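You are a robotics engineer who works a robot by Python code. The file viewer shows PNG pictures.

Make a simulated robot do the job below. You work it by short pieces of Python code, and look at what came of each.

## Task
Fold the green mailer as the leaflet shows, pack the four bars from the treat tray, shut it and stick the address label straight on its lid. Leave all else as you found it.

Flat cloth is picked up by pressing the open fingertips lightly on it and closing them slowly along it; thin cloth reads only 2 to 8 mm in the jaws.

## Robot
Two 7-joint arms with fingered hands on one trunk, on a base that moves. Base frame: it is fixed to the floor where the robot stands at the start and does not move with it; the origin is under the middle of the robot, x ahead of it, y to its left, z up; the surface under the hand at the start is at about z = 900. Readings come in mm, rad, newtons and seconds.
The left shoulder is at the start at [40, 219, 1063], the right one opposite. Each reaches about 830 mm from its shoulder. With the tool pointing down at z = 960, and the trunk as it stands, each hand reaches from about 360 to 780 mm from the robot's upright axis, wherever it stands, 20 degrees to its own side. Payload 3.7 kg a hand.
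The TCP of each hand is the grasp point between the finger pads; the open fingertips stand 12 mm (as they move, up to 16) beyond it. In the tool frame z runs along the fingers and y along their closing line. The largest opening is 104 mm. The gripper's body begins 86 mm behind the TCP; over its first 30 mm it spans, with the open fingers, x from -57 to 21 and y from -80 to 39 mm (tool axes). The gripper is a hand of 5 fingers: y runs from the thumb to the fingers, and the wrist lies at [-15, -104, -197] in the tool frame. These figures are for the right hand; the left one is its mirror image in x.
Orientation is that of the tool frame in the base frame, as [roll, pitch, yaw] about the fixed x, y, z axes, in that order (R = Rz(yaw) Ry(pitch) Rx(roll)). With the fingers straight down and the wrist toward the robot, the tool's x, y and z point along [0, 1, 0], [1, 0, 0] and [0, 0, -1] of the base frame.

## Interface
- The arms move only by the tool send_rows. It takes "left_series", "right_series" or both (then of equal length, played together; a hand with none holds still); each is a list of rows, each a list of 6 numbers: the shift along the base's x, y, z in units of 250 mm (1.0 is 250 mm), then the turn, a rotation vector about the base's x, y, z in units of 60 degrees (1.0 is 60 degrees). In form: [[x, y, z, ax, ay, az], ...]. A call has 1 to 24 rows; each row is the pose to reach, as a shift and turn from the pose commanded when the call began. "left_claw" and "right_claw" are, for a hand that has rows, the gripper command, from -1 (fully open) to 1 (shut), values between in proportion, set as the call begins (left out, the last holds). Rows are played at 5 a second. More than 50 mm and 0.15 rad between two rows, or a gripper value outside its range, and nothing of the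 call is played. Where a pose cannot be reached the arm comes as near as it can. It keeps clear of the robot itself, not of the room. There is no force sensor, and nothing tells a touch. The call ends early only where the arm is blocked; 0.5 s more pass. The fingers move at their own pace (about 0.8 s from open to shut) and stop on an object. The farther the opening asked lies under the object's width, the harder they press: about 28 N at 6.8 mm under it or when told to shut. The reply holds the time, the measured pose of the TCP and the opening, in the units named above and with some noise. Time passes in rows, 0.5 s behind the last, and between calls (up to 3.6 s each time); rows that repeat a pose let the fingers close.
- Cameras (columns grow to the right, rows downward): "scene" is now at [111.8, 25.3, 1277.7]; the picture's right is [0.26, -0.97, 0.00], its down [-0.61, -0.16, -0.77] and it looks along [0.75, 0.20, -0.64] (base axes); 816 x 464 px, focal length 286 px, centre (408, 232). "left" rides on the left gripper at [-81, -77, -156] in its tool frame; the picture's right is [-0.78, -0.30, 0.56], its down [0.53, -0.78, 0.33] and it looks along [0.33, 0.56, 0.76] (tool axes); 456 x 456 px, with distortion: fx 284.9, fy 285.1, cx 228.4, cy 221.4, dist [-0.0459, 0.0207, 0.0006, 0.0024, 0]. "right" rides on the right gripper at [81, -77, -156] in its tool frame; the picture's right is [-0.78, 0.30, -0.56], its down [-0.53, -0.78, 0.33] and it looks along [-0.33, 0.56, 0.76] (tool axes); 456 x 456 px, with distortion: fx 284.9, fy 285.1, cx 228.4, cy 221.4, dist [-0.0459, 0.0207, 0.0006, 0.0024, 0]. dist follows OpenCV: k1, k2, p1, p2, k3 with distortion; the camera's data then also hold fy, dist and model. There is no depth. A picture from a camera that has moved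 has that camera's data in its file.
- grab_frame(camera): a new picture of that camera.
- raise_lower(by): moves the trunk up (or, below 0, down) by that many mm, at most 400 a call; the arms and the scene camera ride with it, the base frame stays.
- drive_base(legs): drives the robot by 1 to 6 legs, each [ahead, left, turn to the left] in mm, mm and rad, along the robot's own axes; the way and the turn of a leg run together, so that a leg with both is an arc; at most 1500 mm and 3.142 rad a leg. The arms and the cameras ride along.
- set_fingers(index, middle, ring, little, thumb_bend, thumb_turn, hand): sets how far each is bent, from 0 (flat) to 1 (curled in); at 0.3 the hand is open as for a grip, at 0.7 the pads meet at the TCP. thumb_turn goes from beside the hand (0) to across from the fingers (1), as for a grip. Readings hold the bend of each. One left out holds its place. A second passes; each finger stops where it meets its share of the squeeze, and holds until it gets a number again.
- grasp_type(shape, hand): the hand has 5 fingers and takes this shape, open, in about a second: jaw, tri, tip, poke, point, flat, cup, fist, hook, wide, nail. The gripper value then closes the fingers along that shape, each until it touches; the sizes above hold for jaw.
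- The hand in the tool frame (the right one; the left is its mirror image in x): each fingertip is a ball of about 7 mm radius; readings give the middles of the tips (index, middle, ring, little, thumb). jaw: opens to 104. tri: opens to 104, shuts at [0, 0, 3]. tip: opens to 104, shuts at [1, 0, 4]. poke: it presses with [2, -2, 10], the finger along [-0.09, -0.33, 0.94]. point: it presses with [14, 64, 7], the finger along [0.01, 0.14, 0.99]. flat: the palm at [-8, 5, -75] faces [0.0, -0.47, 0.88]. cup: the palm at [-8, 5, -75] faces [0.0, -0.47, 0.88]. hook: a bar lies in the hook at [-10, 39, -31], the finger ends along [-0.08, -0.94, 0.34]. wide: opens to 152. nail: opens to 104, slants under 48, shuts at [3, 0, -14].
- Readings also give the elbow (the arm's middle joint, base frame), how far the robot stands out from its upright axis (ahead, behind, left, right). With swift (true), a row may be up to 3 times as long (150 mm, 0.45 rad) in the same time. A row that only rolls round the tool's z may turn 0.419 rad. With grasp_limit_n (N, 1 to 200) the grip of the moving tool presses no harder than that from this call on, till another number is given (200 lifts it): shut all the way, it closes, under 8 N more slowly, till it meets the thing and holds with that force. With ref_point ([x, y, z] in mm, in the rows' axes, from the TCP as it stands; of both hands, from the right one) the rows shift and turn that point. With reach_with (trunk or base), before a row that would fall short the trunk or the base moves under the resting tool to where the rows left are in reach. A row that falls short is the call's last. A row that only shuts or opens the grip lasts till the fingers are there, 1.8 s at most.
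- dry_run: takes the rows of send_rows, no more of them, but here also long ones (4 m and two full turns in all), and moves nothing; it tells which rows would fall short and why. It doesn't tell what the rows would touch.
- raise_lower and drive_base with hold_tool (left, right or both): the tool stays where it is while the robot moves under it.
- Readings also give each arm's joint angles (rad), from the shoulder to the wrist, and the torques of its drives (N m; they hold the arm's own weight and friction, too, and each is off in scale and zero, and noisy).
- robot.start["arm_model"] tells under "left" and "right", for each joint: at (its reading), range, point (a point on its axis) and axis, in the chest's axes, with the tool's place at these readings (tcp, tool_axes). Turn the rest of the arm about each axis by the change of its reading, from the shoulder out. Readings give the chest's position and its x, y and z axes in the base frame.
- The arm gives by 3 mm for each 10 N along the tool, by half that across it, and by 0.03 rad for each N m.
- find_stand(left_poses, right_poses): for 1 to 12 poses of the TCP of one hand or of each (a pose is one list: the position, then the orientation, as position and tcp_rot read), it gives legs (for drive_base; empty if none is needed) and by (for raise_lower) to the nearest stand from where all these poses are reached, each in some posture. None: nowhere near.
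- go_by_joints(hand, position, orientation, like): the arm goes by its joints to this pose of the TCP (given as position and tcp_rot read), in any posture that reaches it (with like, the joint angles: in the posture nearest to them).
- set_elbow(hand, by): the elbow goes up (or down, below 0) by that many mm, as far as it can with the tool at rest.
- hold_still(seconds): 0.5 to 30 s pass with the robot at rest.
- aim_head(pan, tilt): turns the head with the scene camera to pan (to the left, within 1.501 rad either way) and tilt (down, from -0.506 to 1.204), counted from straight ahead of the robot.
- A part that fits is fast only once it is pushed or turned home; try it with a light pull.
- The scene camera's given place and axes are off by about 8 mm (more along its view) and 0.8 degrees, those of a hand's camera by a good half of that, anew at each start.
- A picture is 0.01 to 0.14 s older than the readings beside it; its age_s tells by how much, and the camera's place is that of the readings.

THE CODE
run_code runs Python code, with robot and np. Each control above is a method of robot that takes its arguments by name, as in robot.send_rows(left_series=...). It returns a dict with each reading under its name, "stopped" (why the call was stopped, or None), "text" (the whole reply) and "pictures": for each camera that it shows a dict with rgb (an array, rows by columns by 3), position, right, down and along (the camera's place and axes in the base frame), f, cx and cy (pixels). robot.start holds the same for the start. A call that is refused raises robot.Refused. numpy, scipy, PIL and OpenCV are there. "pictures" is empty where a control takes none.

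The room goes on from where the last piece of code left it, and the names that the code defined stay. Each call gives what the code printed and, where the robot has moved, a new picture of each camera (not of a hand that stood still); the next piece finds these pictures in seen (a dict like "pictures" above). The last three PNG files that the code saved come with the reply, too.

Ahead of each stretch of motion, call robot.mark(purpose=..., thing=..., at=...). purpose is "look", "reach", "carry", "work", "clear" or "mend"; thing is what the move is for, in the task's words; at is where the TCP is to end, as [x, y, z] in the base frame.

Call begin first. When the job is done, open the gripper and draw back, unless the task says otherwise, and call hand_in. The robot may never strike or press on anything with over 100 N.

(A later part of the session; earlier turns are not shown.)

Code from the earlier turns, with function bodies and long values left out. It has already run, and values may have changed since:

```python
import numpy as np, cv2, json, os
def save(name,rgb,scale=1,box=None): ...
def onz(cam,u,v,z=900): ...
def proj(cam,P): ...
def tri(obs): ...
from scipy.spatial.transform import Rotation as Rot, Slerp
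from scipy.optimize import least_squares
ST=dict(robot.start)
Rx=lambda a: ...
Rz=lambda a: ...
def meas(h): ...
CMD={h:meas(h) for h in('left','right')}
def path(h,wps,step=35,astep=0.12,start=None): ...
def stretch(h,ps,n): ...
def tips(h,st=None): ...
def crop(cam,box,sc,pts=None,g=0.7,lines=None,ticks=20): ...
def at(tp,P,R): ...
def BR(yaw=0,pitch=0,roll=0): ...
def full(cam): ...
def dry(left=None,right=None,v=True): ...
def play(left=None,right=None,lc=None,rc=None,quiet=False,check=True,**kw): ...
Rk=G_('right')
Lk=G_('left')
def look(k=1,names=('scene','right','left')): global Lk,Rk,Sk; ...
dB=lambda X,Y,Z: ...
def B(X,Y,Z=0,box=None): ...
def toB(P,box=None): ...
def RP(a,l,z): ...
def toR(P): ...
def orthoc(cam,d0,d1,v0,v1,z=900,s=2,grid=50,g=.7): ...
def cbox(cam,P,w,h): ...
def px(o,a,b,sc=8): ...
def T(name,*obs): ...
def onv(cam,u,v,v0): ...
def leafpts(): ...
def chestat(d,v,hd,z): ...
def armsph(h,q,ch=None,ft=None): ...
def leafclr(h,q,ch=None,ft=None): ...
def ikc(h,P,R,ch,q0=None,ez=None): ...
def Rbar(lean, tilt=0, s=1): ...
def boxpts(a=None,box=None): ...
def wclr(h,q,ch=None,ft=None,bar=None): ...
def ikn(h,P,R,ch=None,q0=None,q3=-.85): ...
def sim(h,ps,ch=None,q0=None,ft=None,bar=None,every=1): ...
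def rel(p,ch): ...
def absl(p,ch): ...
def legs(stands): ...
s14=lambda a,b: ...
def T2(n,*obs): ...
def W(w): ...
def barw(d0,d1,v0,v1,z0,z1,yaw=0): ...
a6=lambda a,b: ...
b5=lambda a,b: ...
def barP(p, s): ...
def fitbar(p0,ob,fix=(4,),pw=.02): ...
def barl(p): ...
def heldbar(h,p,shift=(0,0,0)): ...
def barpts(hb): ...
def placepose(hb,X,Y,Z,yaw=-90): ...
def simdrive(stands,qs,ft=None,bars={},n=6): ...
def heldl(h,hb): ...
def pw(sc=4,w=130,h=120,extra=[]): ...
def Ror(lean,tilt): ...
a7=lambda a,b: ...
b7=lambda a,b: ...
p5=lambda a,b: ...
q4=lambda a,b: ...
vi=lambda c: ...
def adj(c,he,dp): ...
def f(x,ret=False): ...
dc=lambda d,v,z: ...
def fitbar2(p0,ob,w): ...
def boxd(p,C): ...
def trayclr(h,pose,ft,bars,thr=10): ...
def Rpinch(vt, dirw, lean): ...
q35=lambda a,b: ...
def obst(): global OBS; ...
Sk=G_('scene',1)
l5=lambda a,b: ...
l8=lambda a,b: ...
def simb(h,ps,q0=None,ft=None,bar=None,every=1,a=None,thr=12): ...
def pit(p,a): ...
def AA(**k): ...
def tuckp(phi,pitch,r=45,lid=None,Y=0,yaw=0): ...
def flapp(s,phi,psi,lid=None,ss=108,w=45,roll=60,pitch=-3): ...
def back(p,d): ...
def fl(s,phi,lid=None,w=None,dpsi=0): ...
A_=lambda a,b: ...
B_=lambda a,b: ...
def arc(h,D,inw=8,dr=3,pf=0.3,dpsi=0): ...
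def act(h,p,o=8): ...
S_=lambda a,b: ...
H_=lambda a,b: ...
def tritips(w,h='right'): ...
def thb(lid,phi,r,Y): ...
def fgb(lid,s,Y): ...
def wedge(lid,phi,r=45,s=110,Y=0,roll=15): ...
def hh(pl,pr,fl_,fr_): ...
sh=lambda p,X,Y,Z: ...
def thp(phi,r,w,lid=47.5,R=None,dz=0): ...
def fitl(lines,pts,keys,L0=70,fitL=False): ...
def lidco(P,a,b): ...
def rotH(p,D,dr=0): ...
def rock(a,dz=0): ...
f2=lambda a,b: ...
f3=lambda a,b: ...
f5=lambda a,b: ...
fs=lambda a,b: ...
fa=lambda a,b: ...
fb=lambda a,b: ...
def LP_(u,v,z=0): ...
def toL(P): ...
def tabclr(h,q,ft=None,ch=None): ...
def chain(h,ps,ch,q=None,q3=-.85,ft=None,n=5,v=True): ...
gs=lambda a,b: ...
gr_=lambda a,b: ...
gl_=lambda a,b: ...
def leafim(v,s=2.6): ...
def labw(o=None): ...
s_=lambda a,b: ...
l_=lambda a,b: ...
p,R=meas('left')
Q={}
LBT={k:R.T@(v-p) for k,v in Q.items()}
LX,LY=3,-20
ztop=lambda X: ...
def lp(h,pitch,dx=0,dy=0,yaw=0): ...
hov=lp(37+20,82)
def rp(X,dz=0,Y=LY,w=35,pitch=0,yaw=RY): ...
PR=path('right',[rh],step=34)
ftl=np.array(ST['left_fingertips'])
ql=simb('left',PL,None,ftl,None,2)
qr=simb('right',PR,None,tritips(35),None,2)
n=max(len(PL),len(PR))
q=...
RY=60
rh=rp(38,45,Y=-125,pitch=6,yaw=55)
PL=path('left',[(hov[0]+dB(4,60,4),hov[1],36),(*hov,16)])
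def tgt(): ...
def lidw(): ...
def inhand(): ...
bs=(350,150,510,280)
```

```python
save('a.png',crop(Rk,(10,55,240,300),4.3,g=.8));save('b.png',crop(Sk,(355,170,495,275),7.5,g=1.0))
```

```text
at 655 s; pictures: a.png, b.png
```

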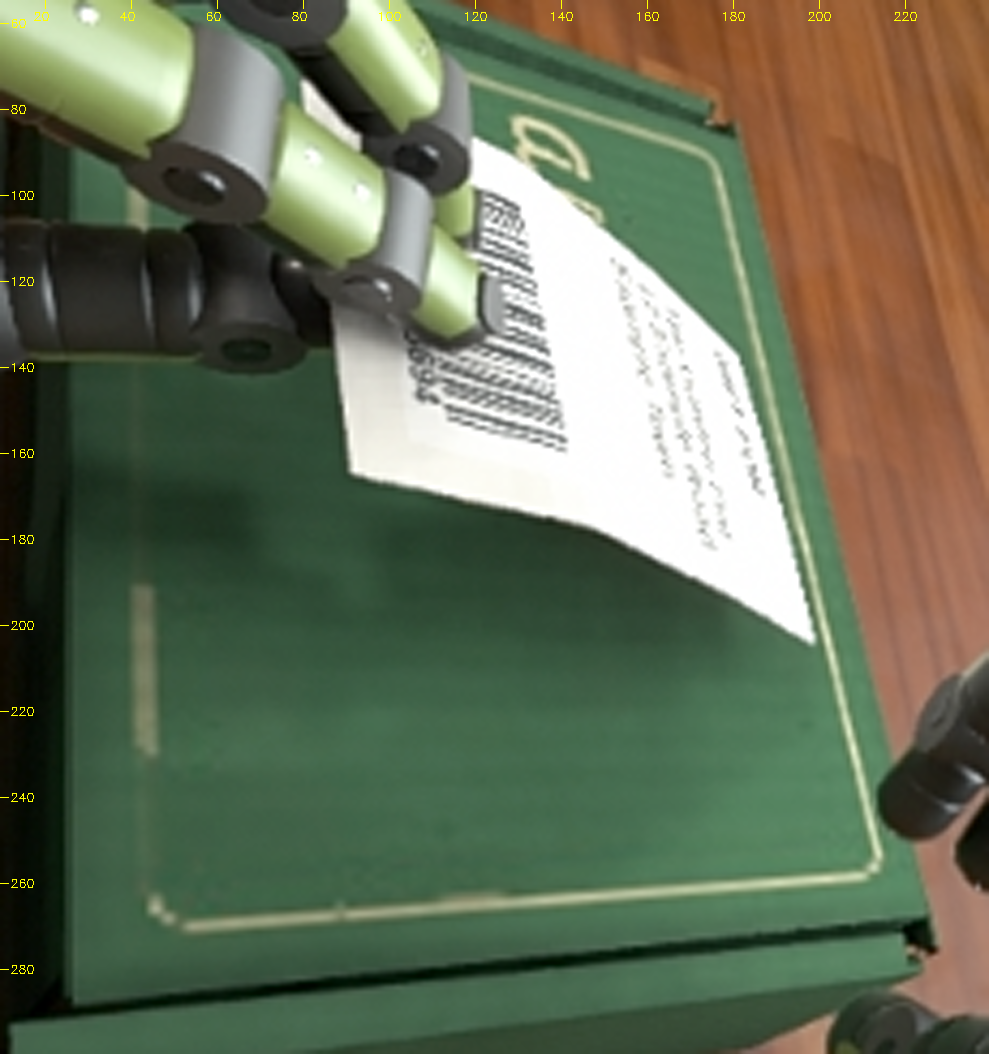

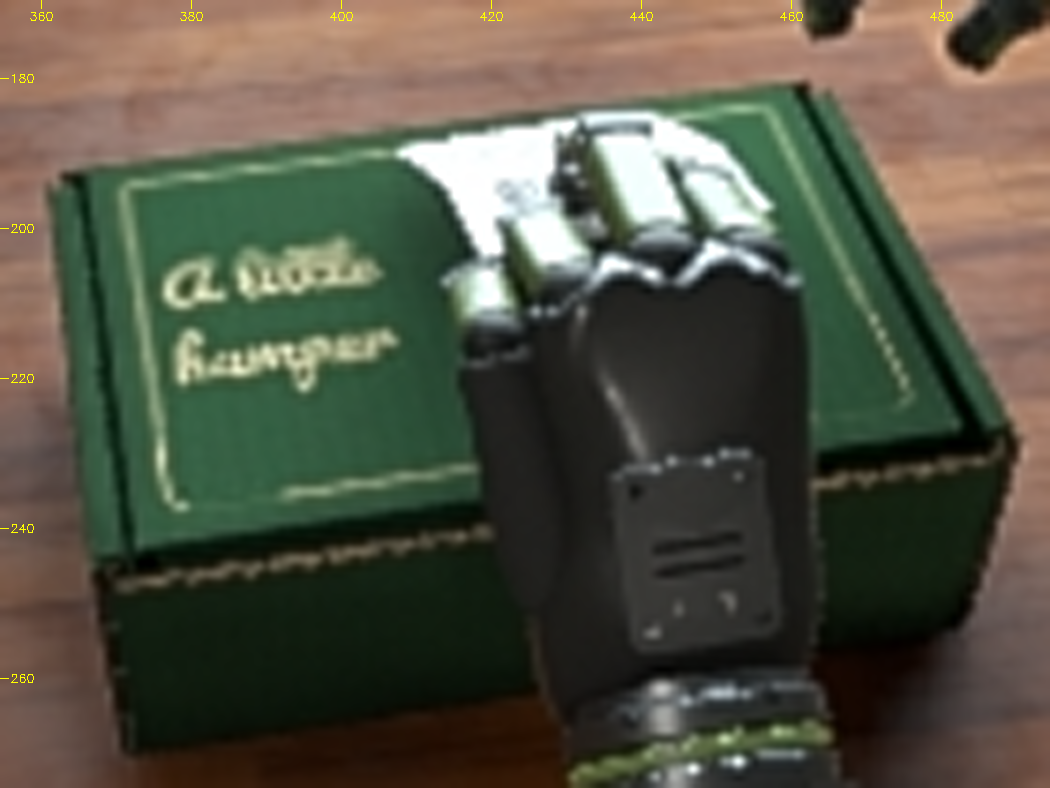

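```python
r_=lambda a,b:(Rk,*px((10,55),a,b,4.3));s_=lambda a,b:(Sk,*px((355,170),a,b,7.5));l_=lambda a,b:(Lk,*px((130,150),a,b,3.2))
OO={'NR':[r_(350,473),s_(775,210),l_(435,285)],'FR':[r_(815,645),l_(655,495)],'FL':[r_(738,358),s_(395,153),l_(415,613)],
'fBR':[r_(882,876),s_(766,106)],'fFR':[r_(147,930),s_(915,408)],'fBL':[r_(711,156),s_(124,187)],'lFR':[r_(72,1005),s_(962,428)]}
for k,v in OO.items():
    X,e=tri(v);print(k,toB(X).round(1),e, [toB(onz(*o,z=902+ztop(toB(X)[0])))[:2].round(1).tolist() for o in v] if k[0] in'fl' else '')
print('fFL',toB(onz(*s_(171,510),z=902+76.5)))
print([toB(t).round(1).tolist() for t in tips('left')])
# relative fit: cameras re-registered on the lid, label as three strips
def lab3(x):
    X0,Y0,Z0,yw,a1,a2,a3,rl=x;Rm=Rz(yw)@Rx(rl);pts=[np.zeros(3)]
    for a in(a1,a2,a3): pts.append(pts[-1]+38*np.array([np.cos(np.radians(a)),0,-np.sin(np.radians(a))]))
    f=lambda i,s:B(*(np.array([X0,Y0,Z0])+Rm@(pts[i]+[0,38*s,0])))
    return dict(NR=f(0,-1),NL=f(0,1),KR=f(1,-1),KL=f(1,1),MR=f(2,-1),FR=f(3,-1),FL=f(3,1))
def adj(c,x):
    c=dict(c);Rr=Rot.from_rotvec(np.radians(x[:3])).as_matrix()
    for k in('right','down','along'):c[k]=Rr@np.array(c[k])
    c['position']=np.array(c['position'])+x[3:];return c
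LO=[('NR',r_(350,473)),('NR',s_(775,210)),('NR',l_(435,285)),('FR',r_(815,645)),('FR',l_(655,495)),('FL',r_(738,358)),('FL',s_(395,153)),('FL',l_(415,613)),('KR',r_(590,526))]
FO=[((1,-1),r_(882,876)),((-1,-1),r_(147,930)),((1,1),r_(711,156)),((1,-1),s_(766,106)),((-1,-1),s_(915,408)),((1,1),s_(124,187)),((-1,1),s_(171,510))]
def bund(LO,FO,x0):
    ids=[id(Rk),id(Sk),id(Lk)]
    def f(x):
        cs={i:adj(c,x[8+6*j:14+6*j]) for j,(i,c) in enumerate(zip(ids,(Rk,Sk,Lk)))};L=lab3(x[:8]);r=[]
        for k,(c,u,v) in LO: r+=list(proj(cs[id(c)],L[k])[0]-[u,v])
        for (a,b),(c,u,v) in FO: X=5.5+a*x[26];r+=list(proj(cs[id(c)],B(X,b*x[27],ztop(X)+x[28]*(81.4-X)/155))[0]-[u,v])
        pr=np.tile([1/.4]*3+[1/3]*3,3)*x[8:26]*.6
        return np.r_[r,pr,(x[26]-67)*.5,(x[27]-102.5)*.5,x[28]*.3,(x[:8]-x0)*.01]
    s=least_squares(f,np.r_[x0,np.zeros(18),67,102.5,0]);x=s.x
    print('res',s.fun[:2*(len(LO)+len(FO))].round(1).tolist());print('label',x[:8].round(1),'cams',x[8:26].round(1).reshape(3,6).tolist(),x[26:].round(1))
    print({k:toB(v).round(1).tolist() for k,v in lab3(x[:8]).items()});return x
xh=bund(LO,FO,np.array([-47,-20,138,0,10,25,28,0.]))
```

```text
NR [-43.3 -59.4 136.3] [1.4, 1.8, 1.0] 
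FR [ 60.2 -56.   94.6] [0.4, 0.4] 
FL [57.3 19.4 92.8] [1.3, 2.5, 1.5] 
fBR [  76.5 -102.8   76.1] [1.0, 1.0] [[74.0, -103.6], [69.1, -100.4]]
fFR [ -60.1 -102.6   72.8] [1.0, 1.0] [[-59.9, -102.9], [-64.6, -101.1]]
fBL [ 74.1 101.6  78.5] [1.4, 1.4] [[74.1, 100.4], [68.9, 101.3]]
lFR [ -69.6 -112.7   72.2] [0.9, 0.9] [[-69.3, -113.0], [-74.1, -111.0]]
fFL [-62.6 102.3  76.5]
[[-27.7, -28.6, 139.5], [-29.6, -11.2, 139.2], [-98.7, 5.0, 140.8], [-104.6, 16.9, 139.5], [-32.2, -19.7, 127.5]]
res [-0.1, -0.0, -0.9, 0.3, 0.1, -0.2, 0.2, 0.4, 0.1, -0.1, -0.1, -0.3, 0.3, -0.4, -0.3, 0.3, 0.1, 0.1, -0.2, -0.3, -0.0, 0.0, 0.0, 0.1, 0.5, 0.0, 0.2, -0.2, -0.3, -0.1, 0.2, 0.3]
label [-45.1 -20.5 137.    1.8  10.4  17.4  40.   -0.6] cams [[0.1, 0.1, 0.1, -1.4, -0.2, 0.3], [-0.1, -0.2, 0.0, -0.2, 1.0, 0.1], [-0.1, 0.1, 0.2, -3.3, -2.3, 0.4]] [ 67.1 102.3   0.2]
{'NR': [-43.9, -58.5, 137.4], 'NL': [-46.2, 17.5, 136.6], 'KR': [-6.5, -57.4, 130.6], 'KL': [-8.9, 18.5, 129.7], 'MR': [29.7, -56.4, 119.2], 'FR': [58.8, -55.8, 94.7], 'FL': [56.5, 20.1, 93.9]}
at 655 s; pictures: none, as the robot has not moved
```

```python
from scipy.optimize import minimize
def shape(hp,p):
    a1=np.radians(92.4-p);g=np.radians(9.3)
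    def zs(a):
        z1=hp-23.3*np.sin(a1);z2=z1-38*np.sin(a[0]);return z1,z2,z2-38*np.sin(a[1])
    E=lambda a:.5*((a[0]-a1)**2+(a[1]-a[0])**2)+g*((zs(a)[0]+zs(a)[1])/2+(zs(a)[1]+zs(a)[2])/2)/38
    s=minimize(E,[a1,a1],constraints=[dict(type='ineq',fun=lambda a:zs(a)[1]-1.2),dict(type='ineq',fun=lambda a:zs(a)[2]-2.4)],method='SLSQP');a=s.x
    return 23.3*np.cos(a1)+38*np.cos(a).sum(),np.degrees([a1,*a]).round(),np.round(zs(a),1)
for hp,p in((56,82),(43,80),(36,74),(29,68),(22,62),(19,59),(17,56)): print(hp,p,shape(hp,p))
print(toB(meas('left')[0]+meas('left')[1]@[-1.6,-2,3]),ztop(-33))
```

```text
56 82 (np.float64(89.42310176376452), array([10., 27., 31.]), array([51.8, 34.6, 15.1]))
43 80 (np.float64(89.8779239179598), array([12., 27., 29.]), array([38. , 21. ,  2.4]))
36 74 (np.float64(93.40988385866923), array([18., 22., 19.]), array([28.6, 14.7,  2.4]))
29 68 (np.float64(95.0971416833807), array([24., 17.,  9.]), array([19.4,  8.2,  2.4]))
22 62 (np.float64(95.16109891997908), array([30., 13., -1.]), array([10.2,  1.8,  2.4]))
19 59 (np.float64(95.10608804111331), array([33.,  8., -2.]), array([6.2, 1.2, 2.4]))
17 56 (np.float64(94.6838010311618), array([36.,  3., -2.]), array([3.2, 1.2, 2.4]))
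[-30.5 -21.1 133.3] 77.40483516464063
at 655 s; pictures: none, as the robot has not moved
```

```python
p1=lp(47.5,80.5,dx=1.2,dy=0.6,yaw=-1.2)
play(left=path('left',[(*p1,5)]))
look(4)
save('a.png',crop(Rk,(10,55,240,300),4.3,g=.8));save('b.png',crop(Sk,(355,170,495,275),7.5,g=1.0));save('c.png',crop(Lk,(130,150,456,456),3.2))
print(toB(meas('left')[0]+meas('left')[1]@[-1.6,-2,3]))
```

```text
left p [ 476.  -102.  1029.7] err [ 0.7 -0.4  0.3] rerr [-0.2  0.1 -0.3] w 0.1 q [0.67, 0.03, -1.25, 1.52, -1.4, -1.4, 1.52] elb [168.4, 156.3, 937.4]
t 655.9 stopped None chest [-73.4, -49.8, 1185.0]
[-30.2 -20.  125.2]
at 656 s; pictures: scene, left, a.png, b.png, c.png
```

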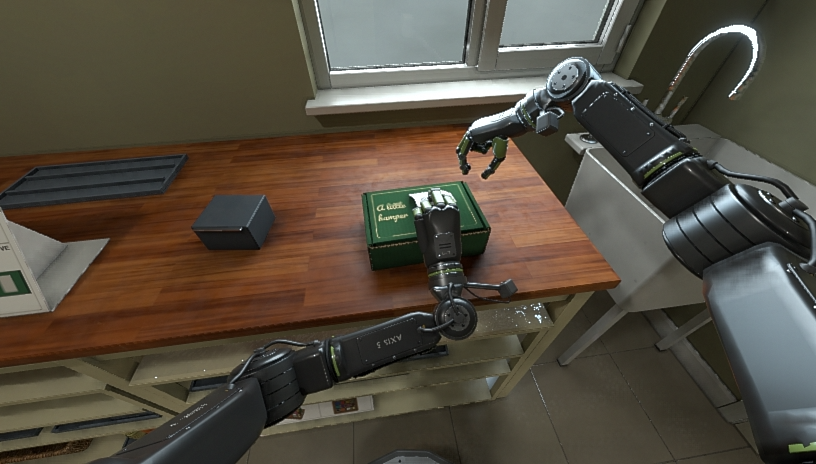

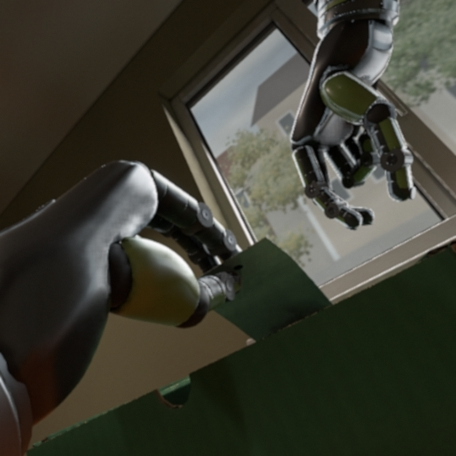

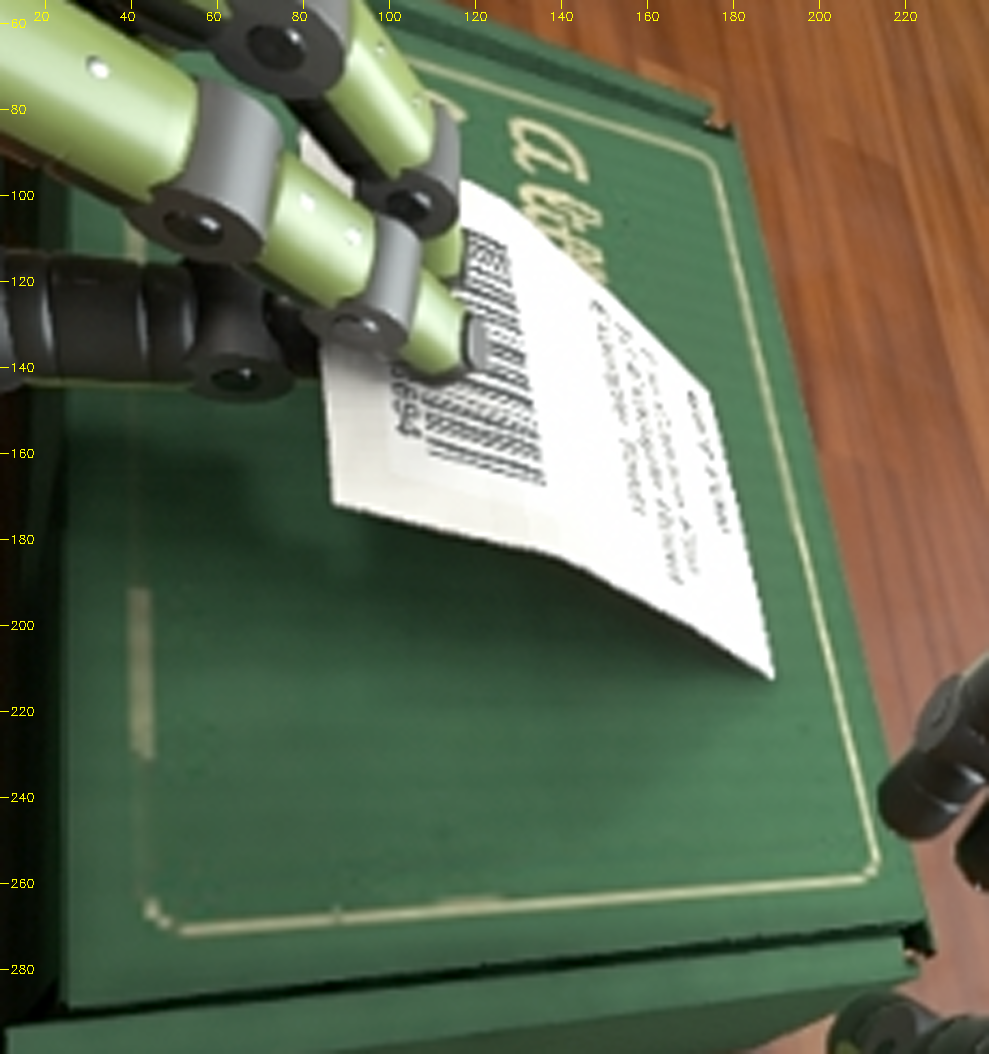

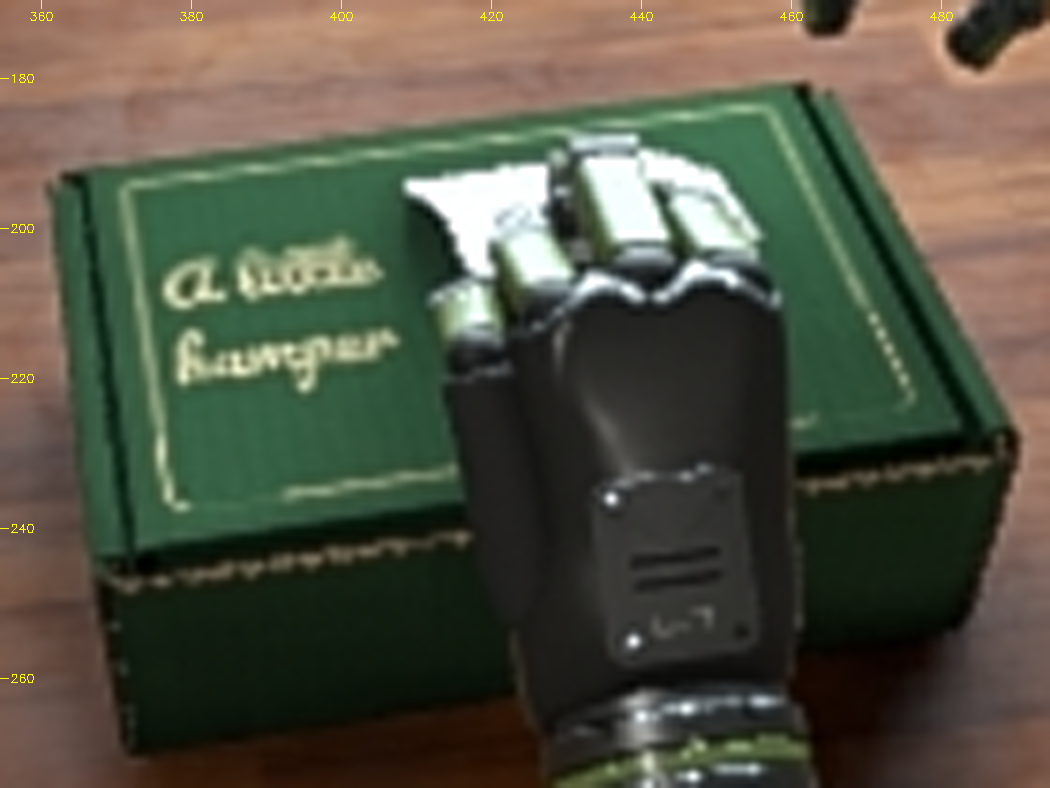

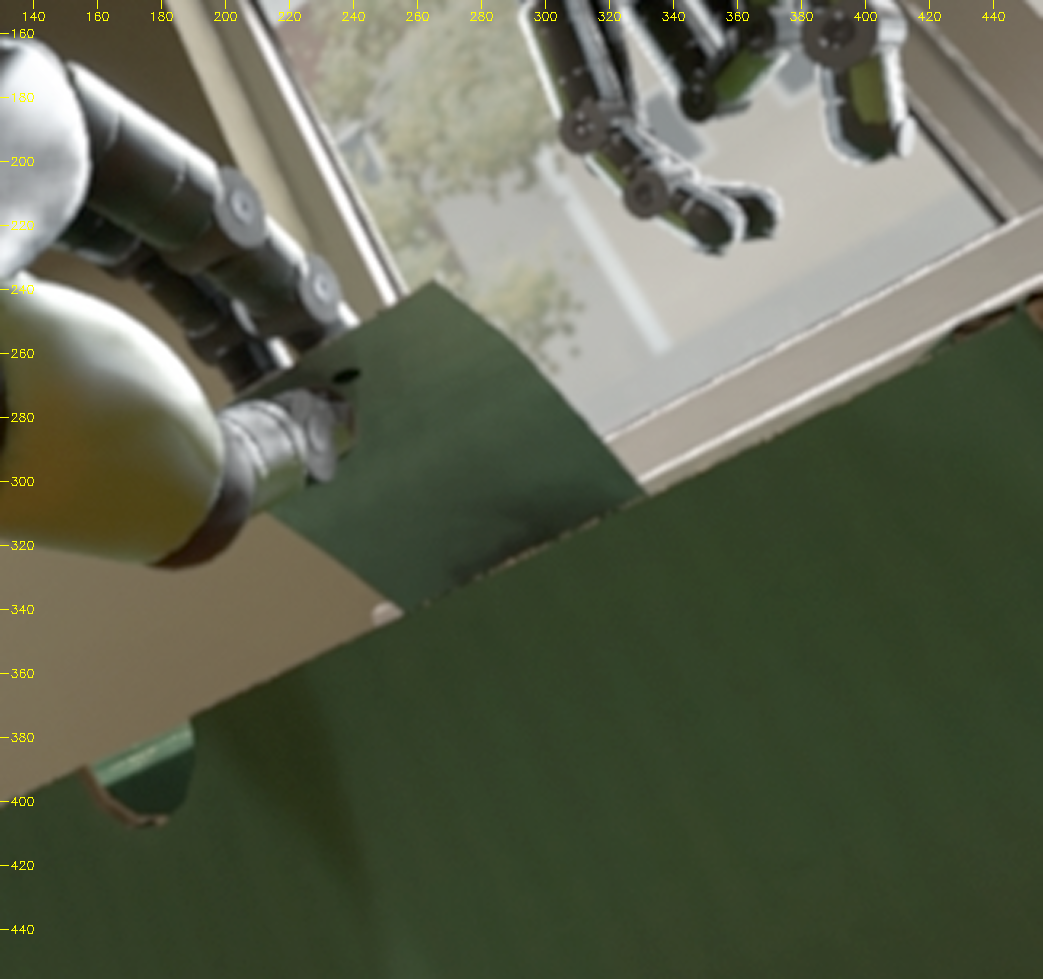

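```python
LO=[('NR',r_(333,504)),('NR',s_(762,240)),('NR',l_(434,281)),('FR',r_(774,681)),('FL',r_(708,392)),('FL',s_(401,183)),('KR',r_(562,558)),('FR',l_(653,495))]
FO=[((1,-1),r_(880,879)),((-1,-1),r_(144,934)),((1,1),r_(709,158)),((1,-1),s_(766,106)),((-1,-1),s_(915,408)),((1,1),s_(124,187)),((-1,1),s_(171,510))]
xh=bund(LO,FO,np.array([-45,-20,128,0,12,27,31,0.]))
for k,o in(('FR',r_(774,681)),('FL',r_(708,392)),('FLs',s_(401,183))): print(k,[toB(onz(*o,z=902+z))[:2].round(1).tolist() for z in(80.5,83)])
```

```text
res [-0.3, -0.1, -0.4, -0.1, -0.1, -0.1, 0.0, -0.4, 0.0, 0.1, 0.1, 0.1, 0.4, 0.5, 0.1, 0.1, -0.1, -0.2, -0.0, 0.1, 0.1, 0.1, 0.4, 0.1, 0.0, -0.2, -0.3, -0.1, 0.1, 0.2]
label [-44.  -19.3 128.3   0.4  12.3  14.   48.5  -0.6] cams [[0.2, -0.0, 0.1, -1.3, 0.2, -0.1], [-0.1, -0.1, 0.1, -0.1, 0.5, 0.7], [-0.0, 0.1, -0.1, -1.2, -0.8, -0.0]] [ 66.9 102.2   0.2]
{'NR': [-43.8, -57.3, 128.7], 'NL': [-44.3, 18.7, 127.9], 'KR': [-6.7, -57.2, 120.6], 'KL': [-7.2, 18.8, 119.8], 'MR': [30.2, -57.0, 111.5], 'FR': [55.4, -57.1, 83.0], 'FL': [54.9, 18.9, 82.2]}
FR [[57.9, -57.9], [56.2, -59.1]]
FL [[57.1, 18.6], [55.4, 16.4]]
FLs [[54.6, 18.9], [51.5, 19.4]]
at 656 s; pictures: none, as the robot has not moved
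```

```python
yw=-1.5
seq=[(48,80.5,4.8),(43,79,2.8),(36,74,-0.7),(29,68,-3.2),(23,62.5,-3.8),(20.5,60,-3.8)]
P=[lp(h,p,dx=dx,dy=0.3,yaw=yw) for h,p,dx in seq]
play(left=P)
look(4)
save('a.png',crop(Rk,(10,55,240,300),4.3,g=.8,lines=tgt()));save('b.png',crop(Sk,(355,170,495,275),7.5,g=1.0));save('c.png',crop(Lk,(130,150,456,456),3.2))
print(toB(meas('left')[0]+meas('left')[1]@[-1.6,-2,3]),[toB(t).round(1).tolist() for t in tips('left')])
```

```text
left p [ 471.  -102.  1002.6] err [-0.5  0.6 -0.5] rerr [ 0.2 -0.3  0. ] w 0.0 q [0.61, -0.01, -1.13, 1.67, -1.07, -1.41, 1.25] elb [156.2, 147.0, 933.0]
t 657.3 stopped None chest [-73.5, -50.0, 1184.5]
[-36.2 -19.   97.4] [[-33.2, -26.8, 101.3], [-32.9, -9.2, 102.6], [-96.0, 8.6, 129.7], [-101.7, 20.6, 130.7], [-39.3, -16.5, 92.1]]
at 657 s; pictures: scene, left, a.png, b.png, c.png
```

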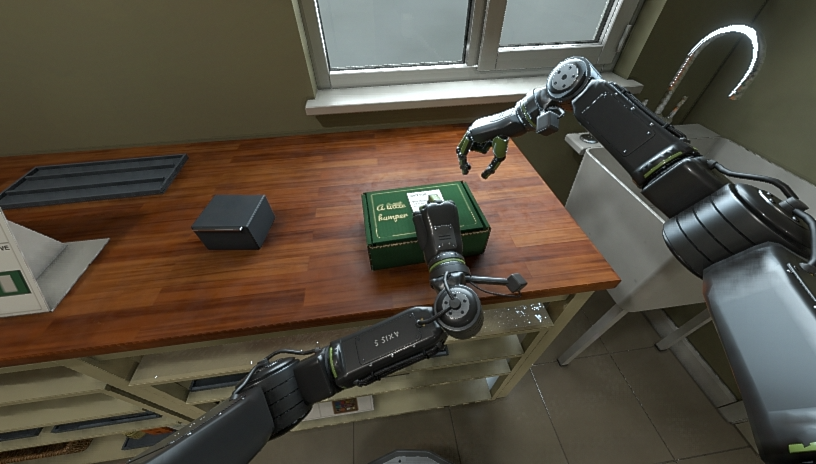

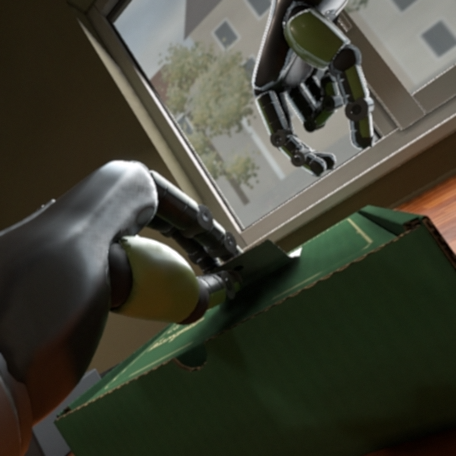

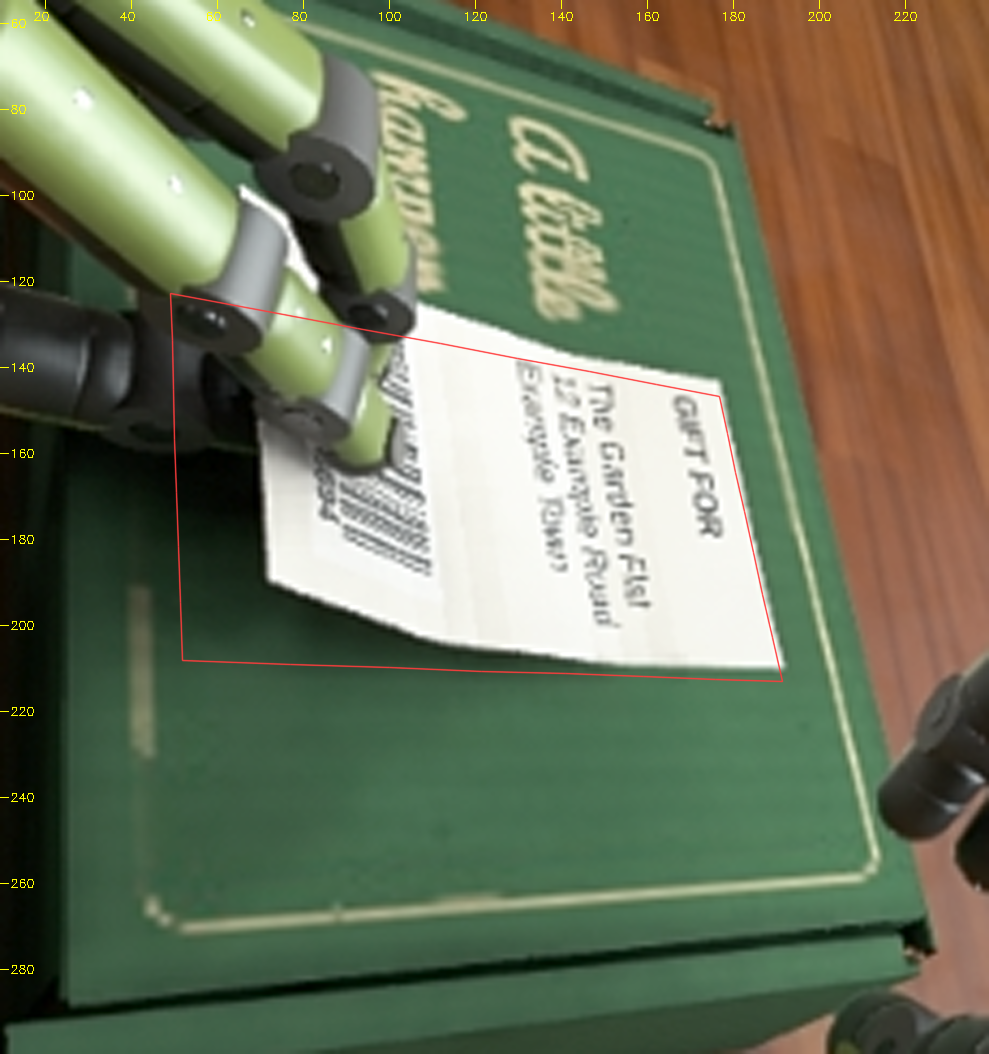

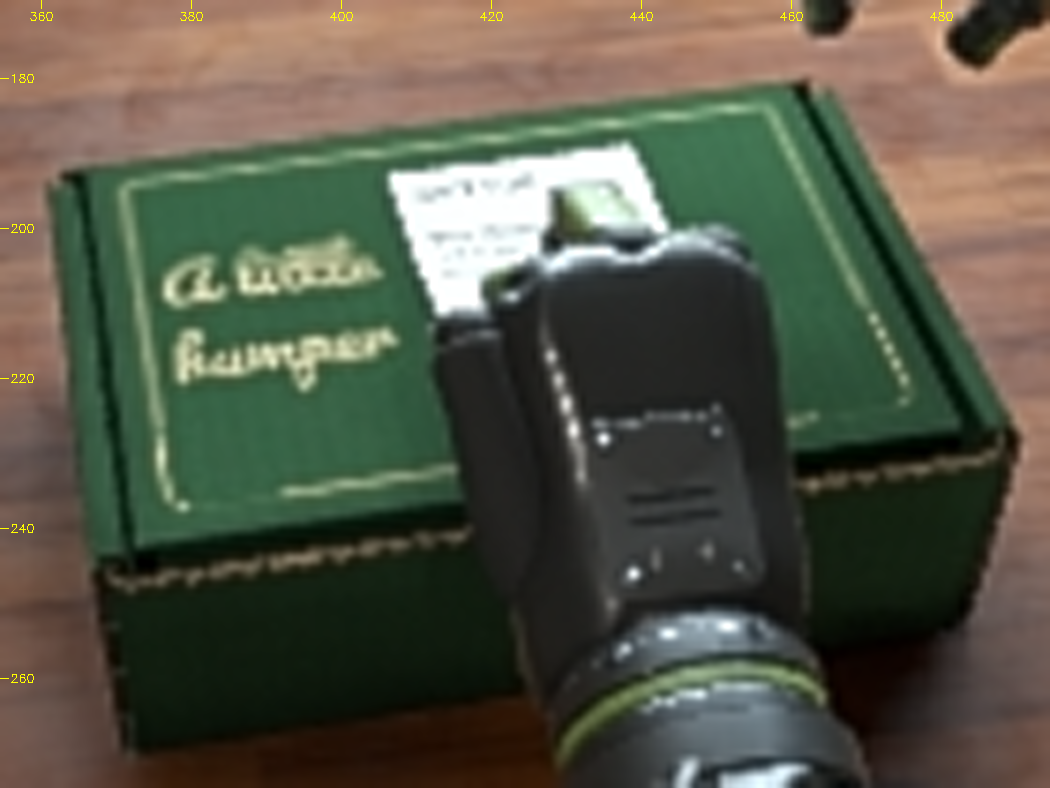

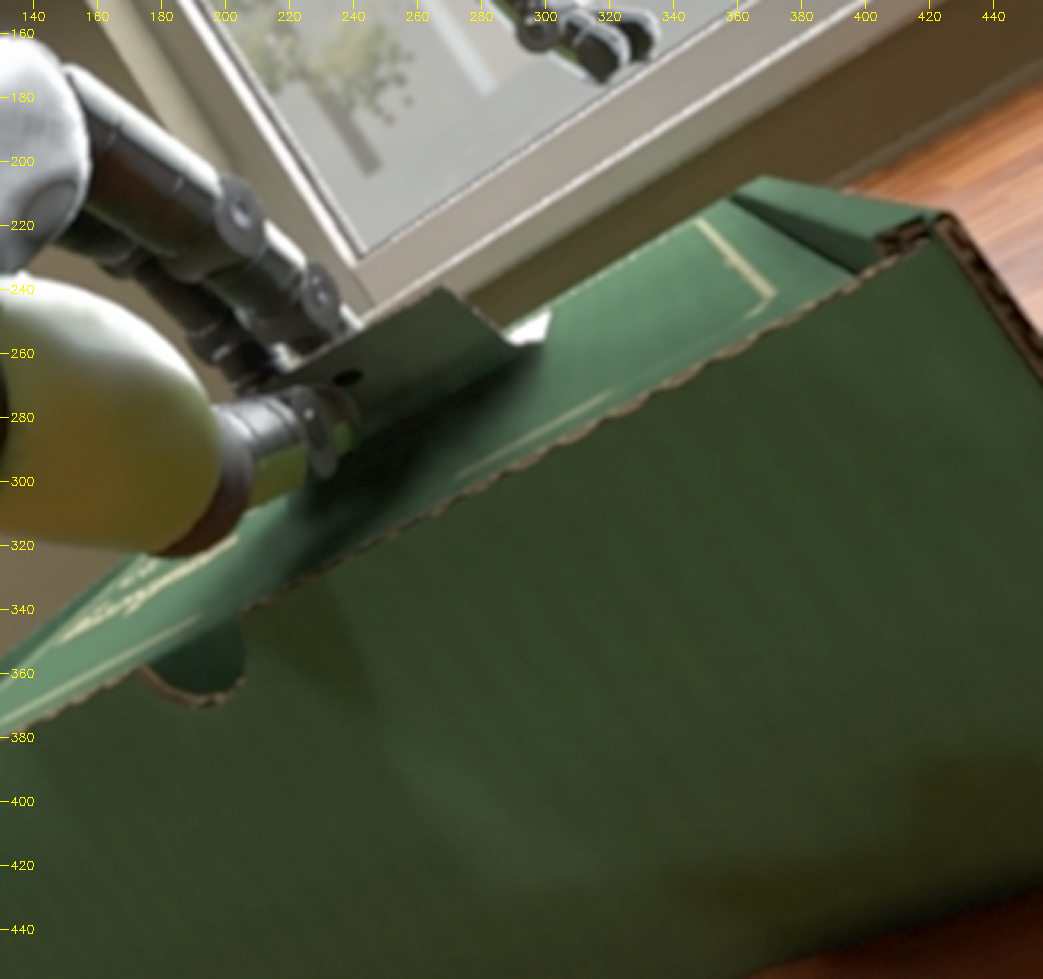

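```python
LY=-19
pr=rp(38,-2,Y=LY,yaw=60,pitch=1)
P=path('right',[(*rp(38,26,Y=LY-22,yaw=59,pitch=2),30),(*rp(38,12,Y=LY,yaw=60,pitch=1),14),(*pr,5)])
print([hh(meas('left'),p,ST['left_fingertips'],ST['right_fingertips'])[0] for p in P])
robot.mark(purpose='work',thing="address label",at=pr[0].tolist())
play(right=P+[pr])
print([toB(t).round(1).tolist() for t in tips('right')],ST['right_joint torques'])
look(3)
save('a.png',crop(Rk,(60,100,330,370),3.7,g=.8,lines=tgt()));save('b.png',crop(Sk,(355,150,495,275),7,g=1.0));save('c.png',crop(Lk,(130,150,456,456),3.2))
```

```text
[78, 64, 53, 48, 45, 44, 44, 43]
right p [543.4 -89.8 992.6] err [-2.3 -0.1  2.6] rerr [ 0.2 -0.1 -0.1] w 25.6 q [1.45, 0.27, -1.26, 0.92, 1.71, -1.19, -0.7] elb [269.8, -343.3, 1149.9]
t 659.5 stopped None chest [-74.6, -48.4, 1181.9]
[[38.7, 2.4, 87.5], [52.9, -7.2, 87.1], [53.3, -37.6, 146.2], [62.3, -44.7, 152.7], [24.8, -35.3, 87.4]] [16.45, -1.32, 1.85, 0.94, 0.16, 0.02, -0.02]
at 659 s; pictures: scene, right, a.png, b.png, c.png
```

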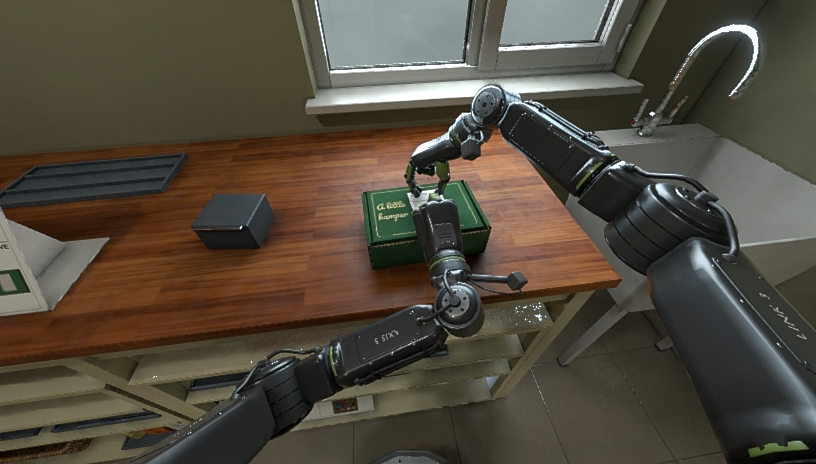

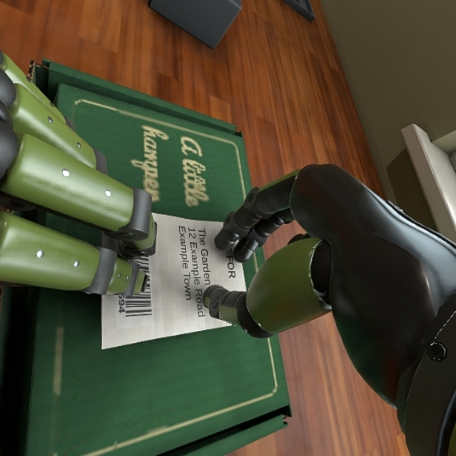

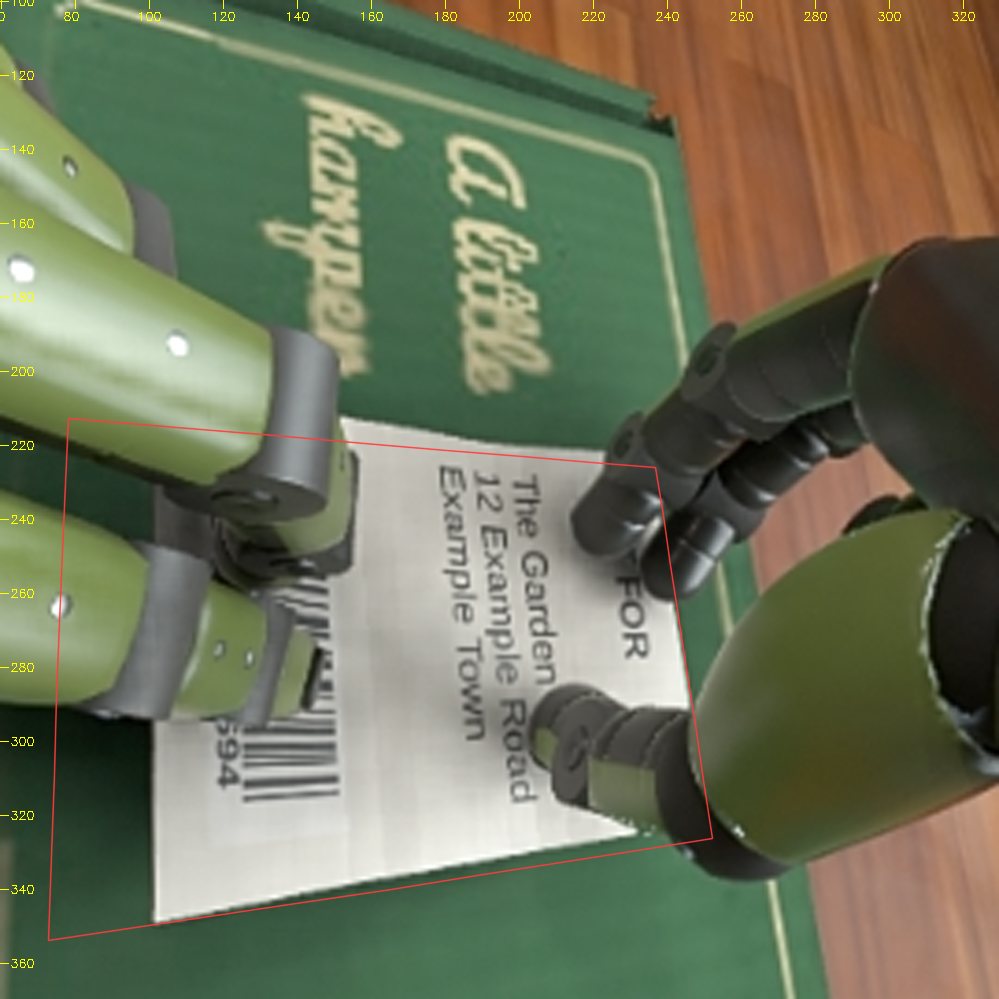

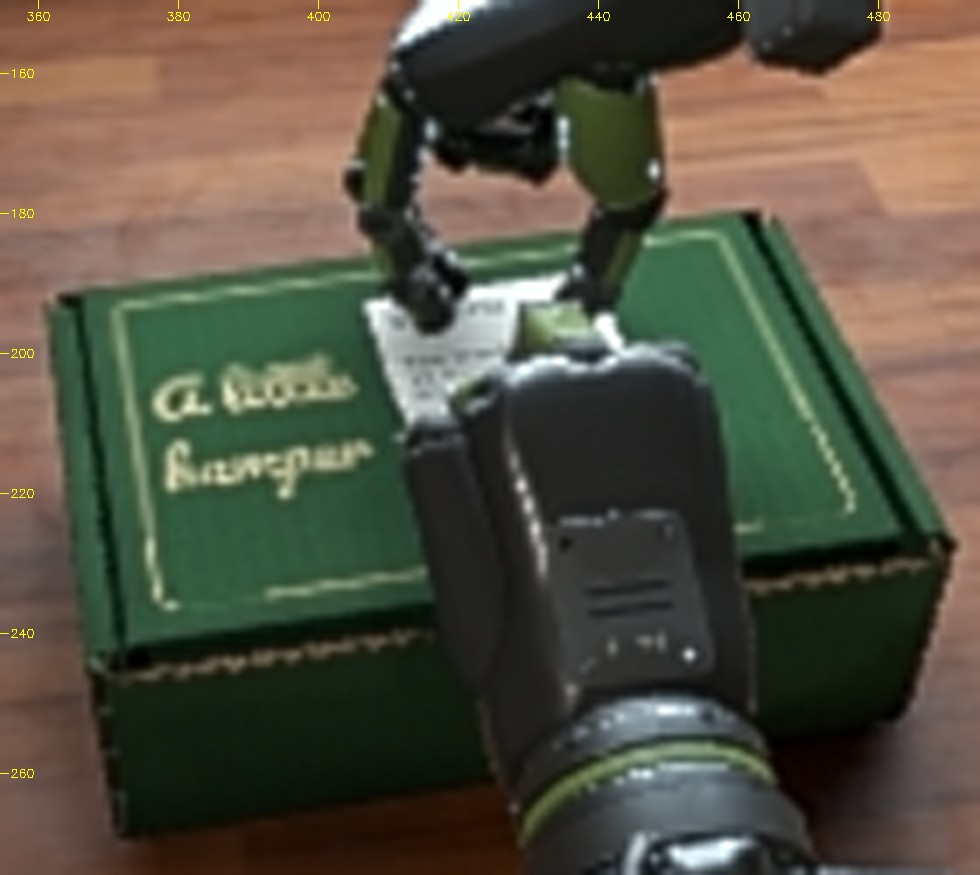

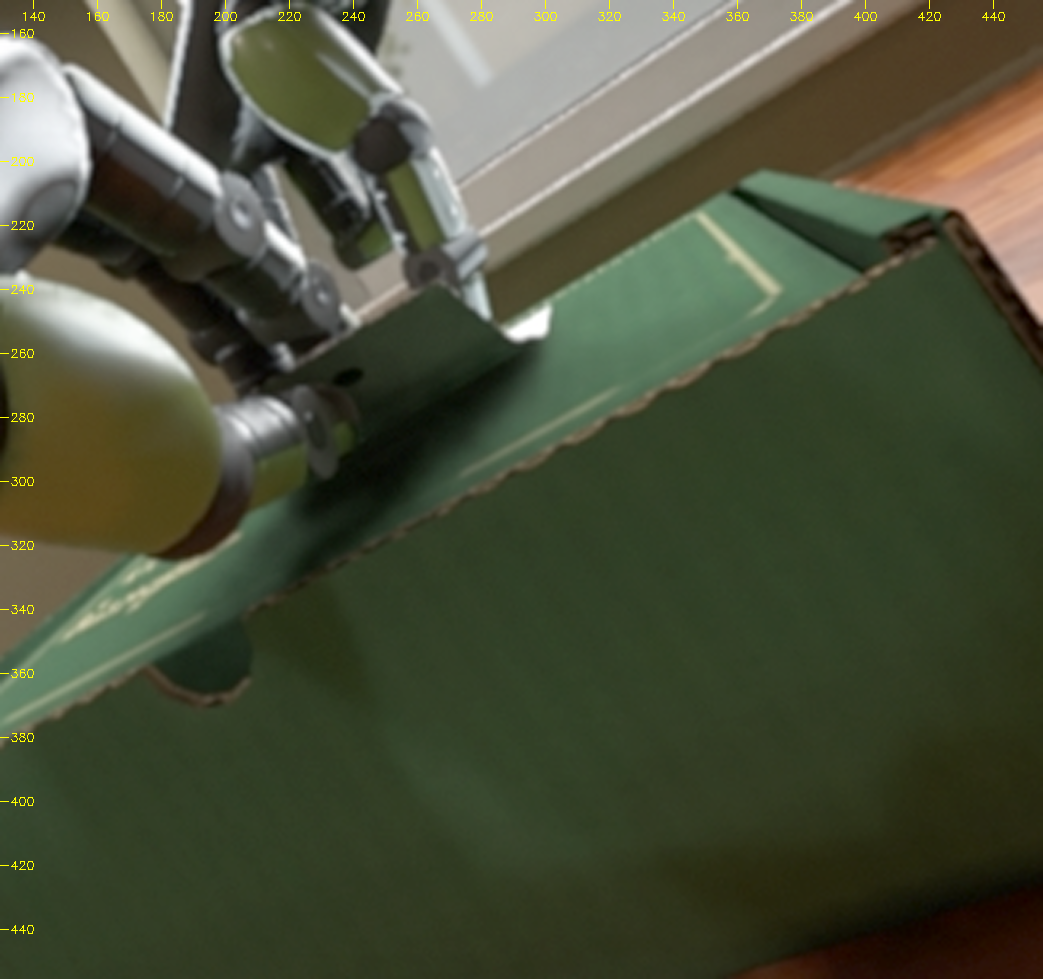

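```python
cl=CMD['left']
o1=sh(cl,-1,0,3);o2=sh(cl,-30,0,4);o3=sh(cl,-62,12,10)
PL=[o1,sh(cl,-5,0,4)]+path('left',[(*o2,9),(*o3,18)],start=sh(cl,-5,0,4))
q=simb('left',PL,None,tritips(13,'left'),None,1,thr=8)
robot.mark(purpose='clear',thing="address label",at=o3[0].tolist())
play(left=PL,lc=W(13))
look(3)
save('a.png',crop(Rk,(40,100,310,370),3.7,g=.8,lines=tgt()));save('b.png',crop(Sk,(355,150,495,275),7,g=1.0));save('c.png',crop(Lk,(130,150,456,456),3.2))
```

```text
[-38. -18. 104.] e0 m0.26(2) sw438 q5,6=-1.2,-1.2 elb [-359.  256.    1.]  | thumb/lid:4
[-42. -18. 105.] e0 m0.22(2) sw436 q5,6=-1.3,-1.1 elb [-376.  248.   -4.]  | thumb/lid:5
[-51. -18. 105.] e0 m0.21(2) sw432 q5,6=-1.3,-1.1 elb [-388.  244.   -7.]  | thumb/lid:6
[-59. -18. 105.] e0 m0.19(2) sw428 q5,6=-1.3,-1.1 elb [-399.  242.   -9.]  | thumb/lid:6 thumb/f:8
[-67. -18. 105.] e0 m0.18(2) sw424 q5,6=-1.4,-1.1 elb [-409.  240.  -11.]  | thumb/f:6 thumb/lid:6 thumb/t:6
[-83. -12. 108.] e0 m0.17(2) sw411 q5,6=-1.4,-1.1 elb [-428.  241.  -16.]  | thumb/f:6
[-99.  -6. 111.] e0 m0.15(2) sw398 q5,6=-1.4,-1.0 elb [-449.  240.  -19.]  | 
left p [ 406.3 -102.2 1014.3] err [-2.   0.   1.2] rerr [ 0.1 -0.4 -0.2] w 15.0 q [0.52, -0.01, -1.21, 1.86, -1.15, -1.52, 1.14] elb [126.9, 144.7, 913.0]
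t 661.5 stopped None chest [-75.2, -48.8, 1183.8]
at 662 s; pictures: scene, left, a.png, b.png, c.png
```

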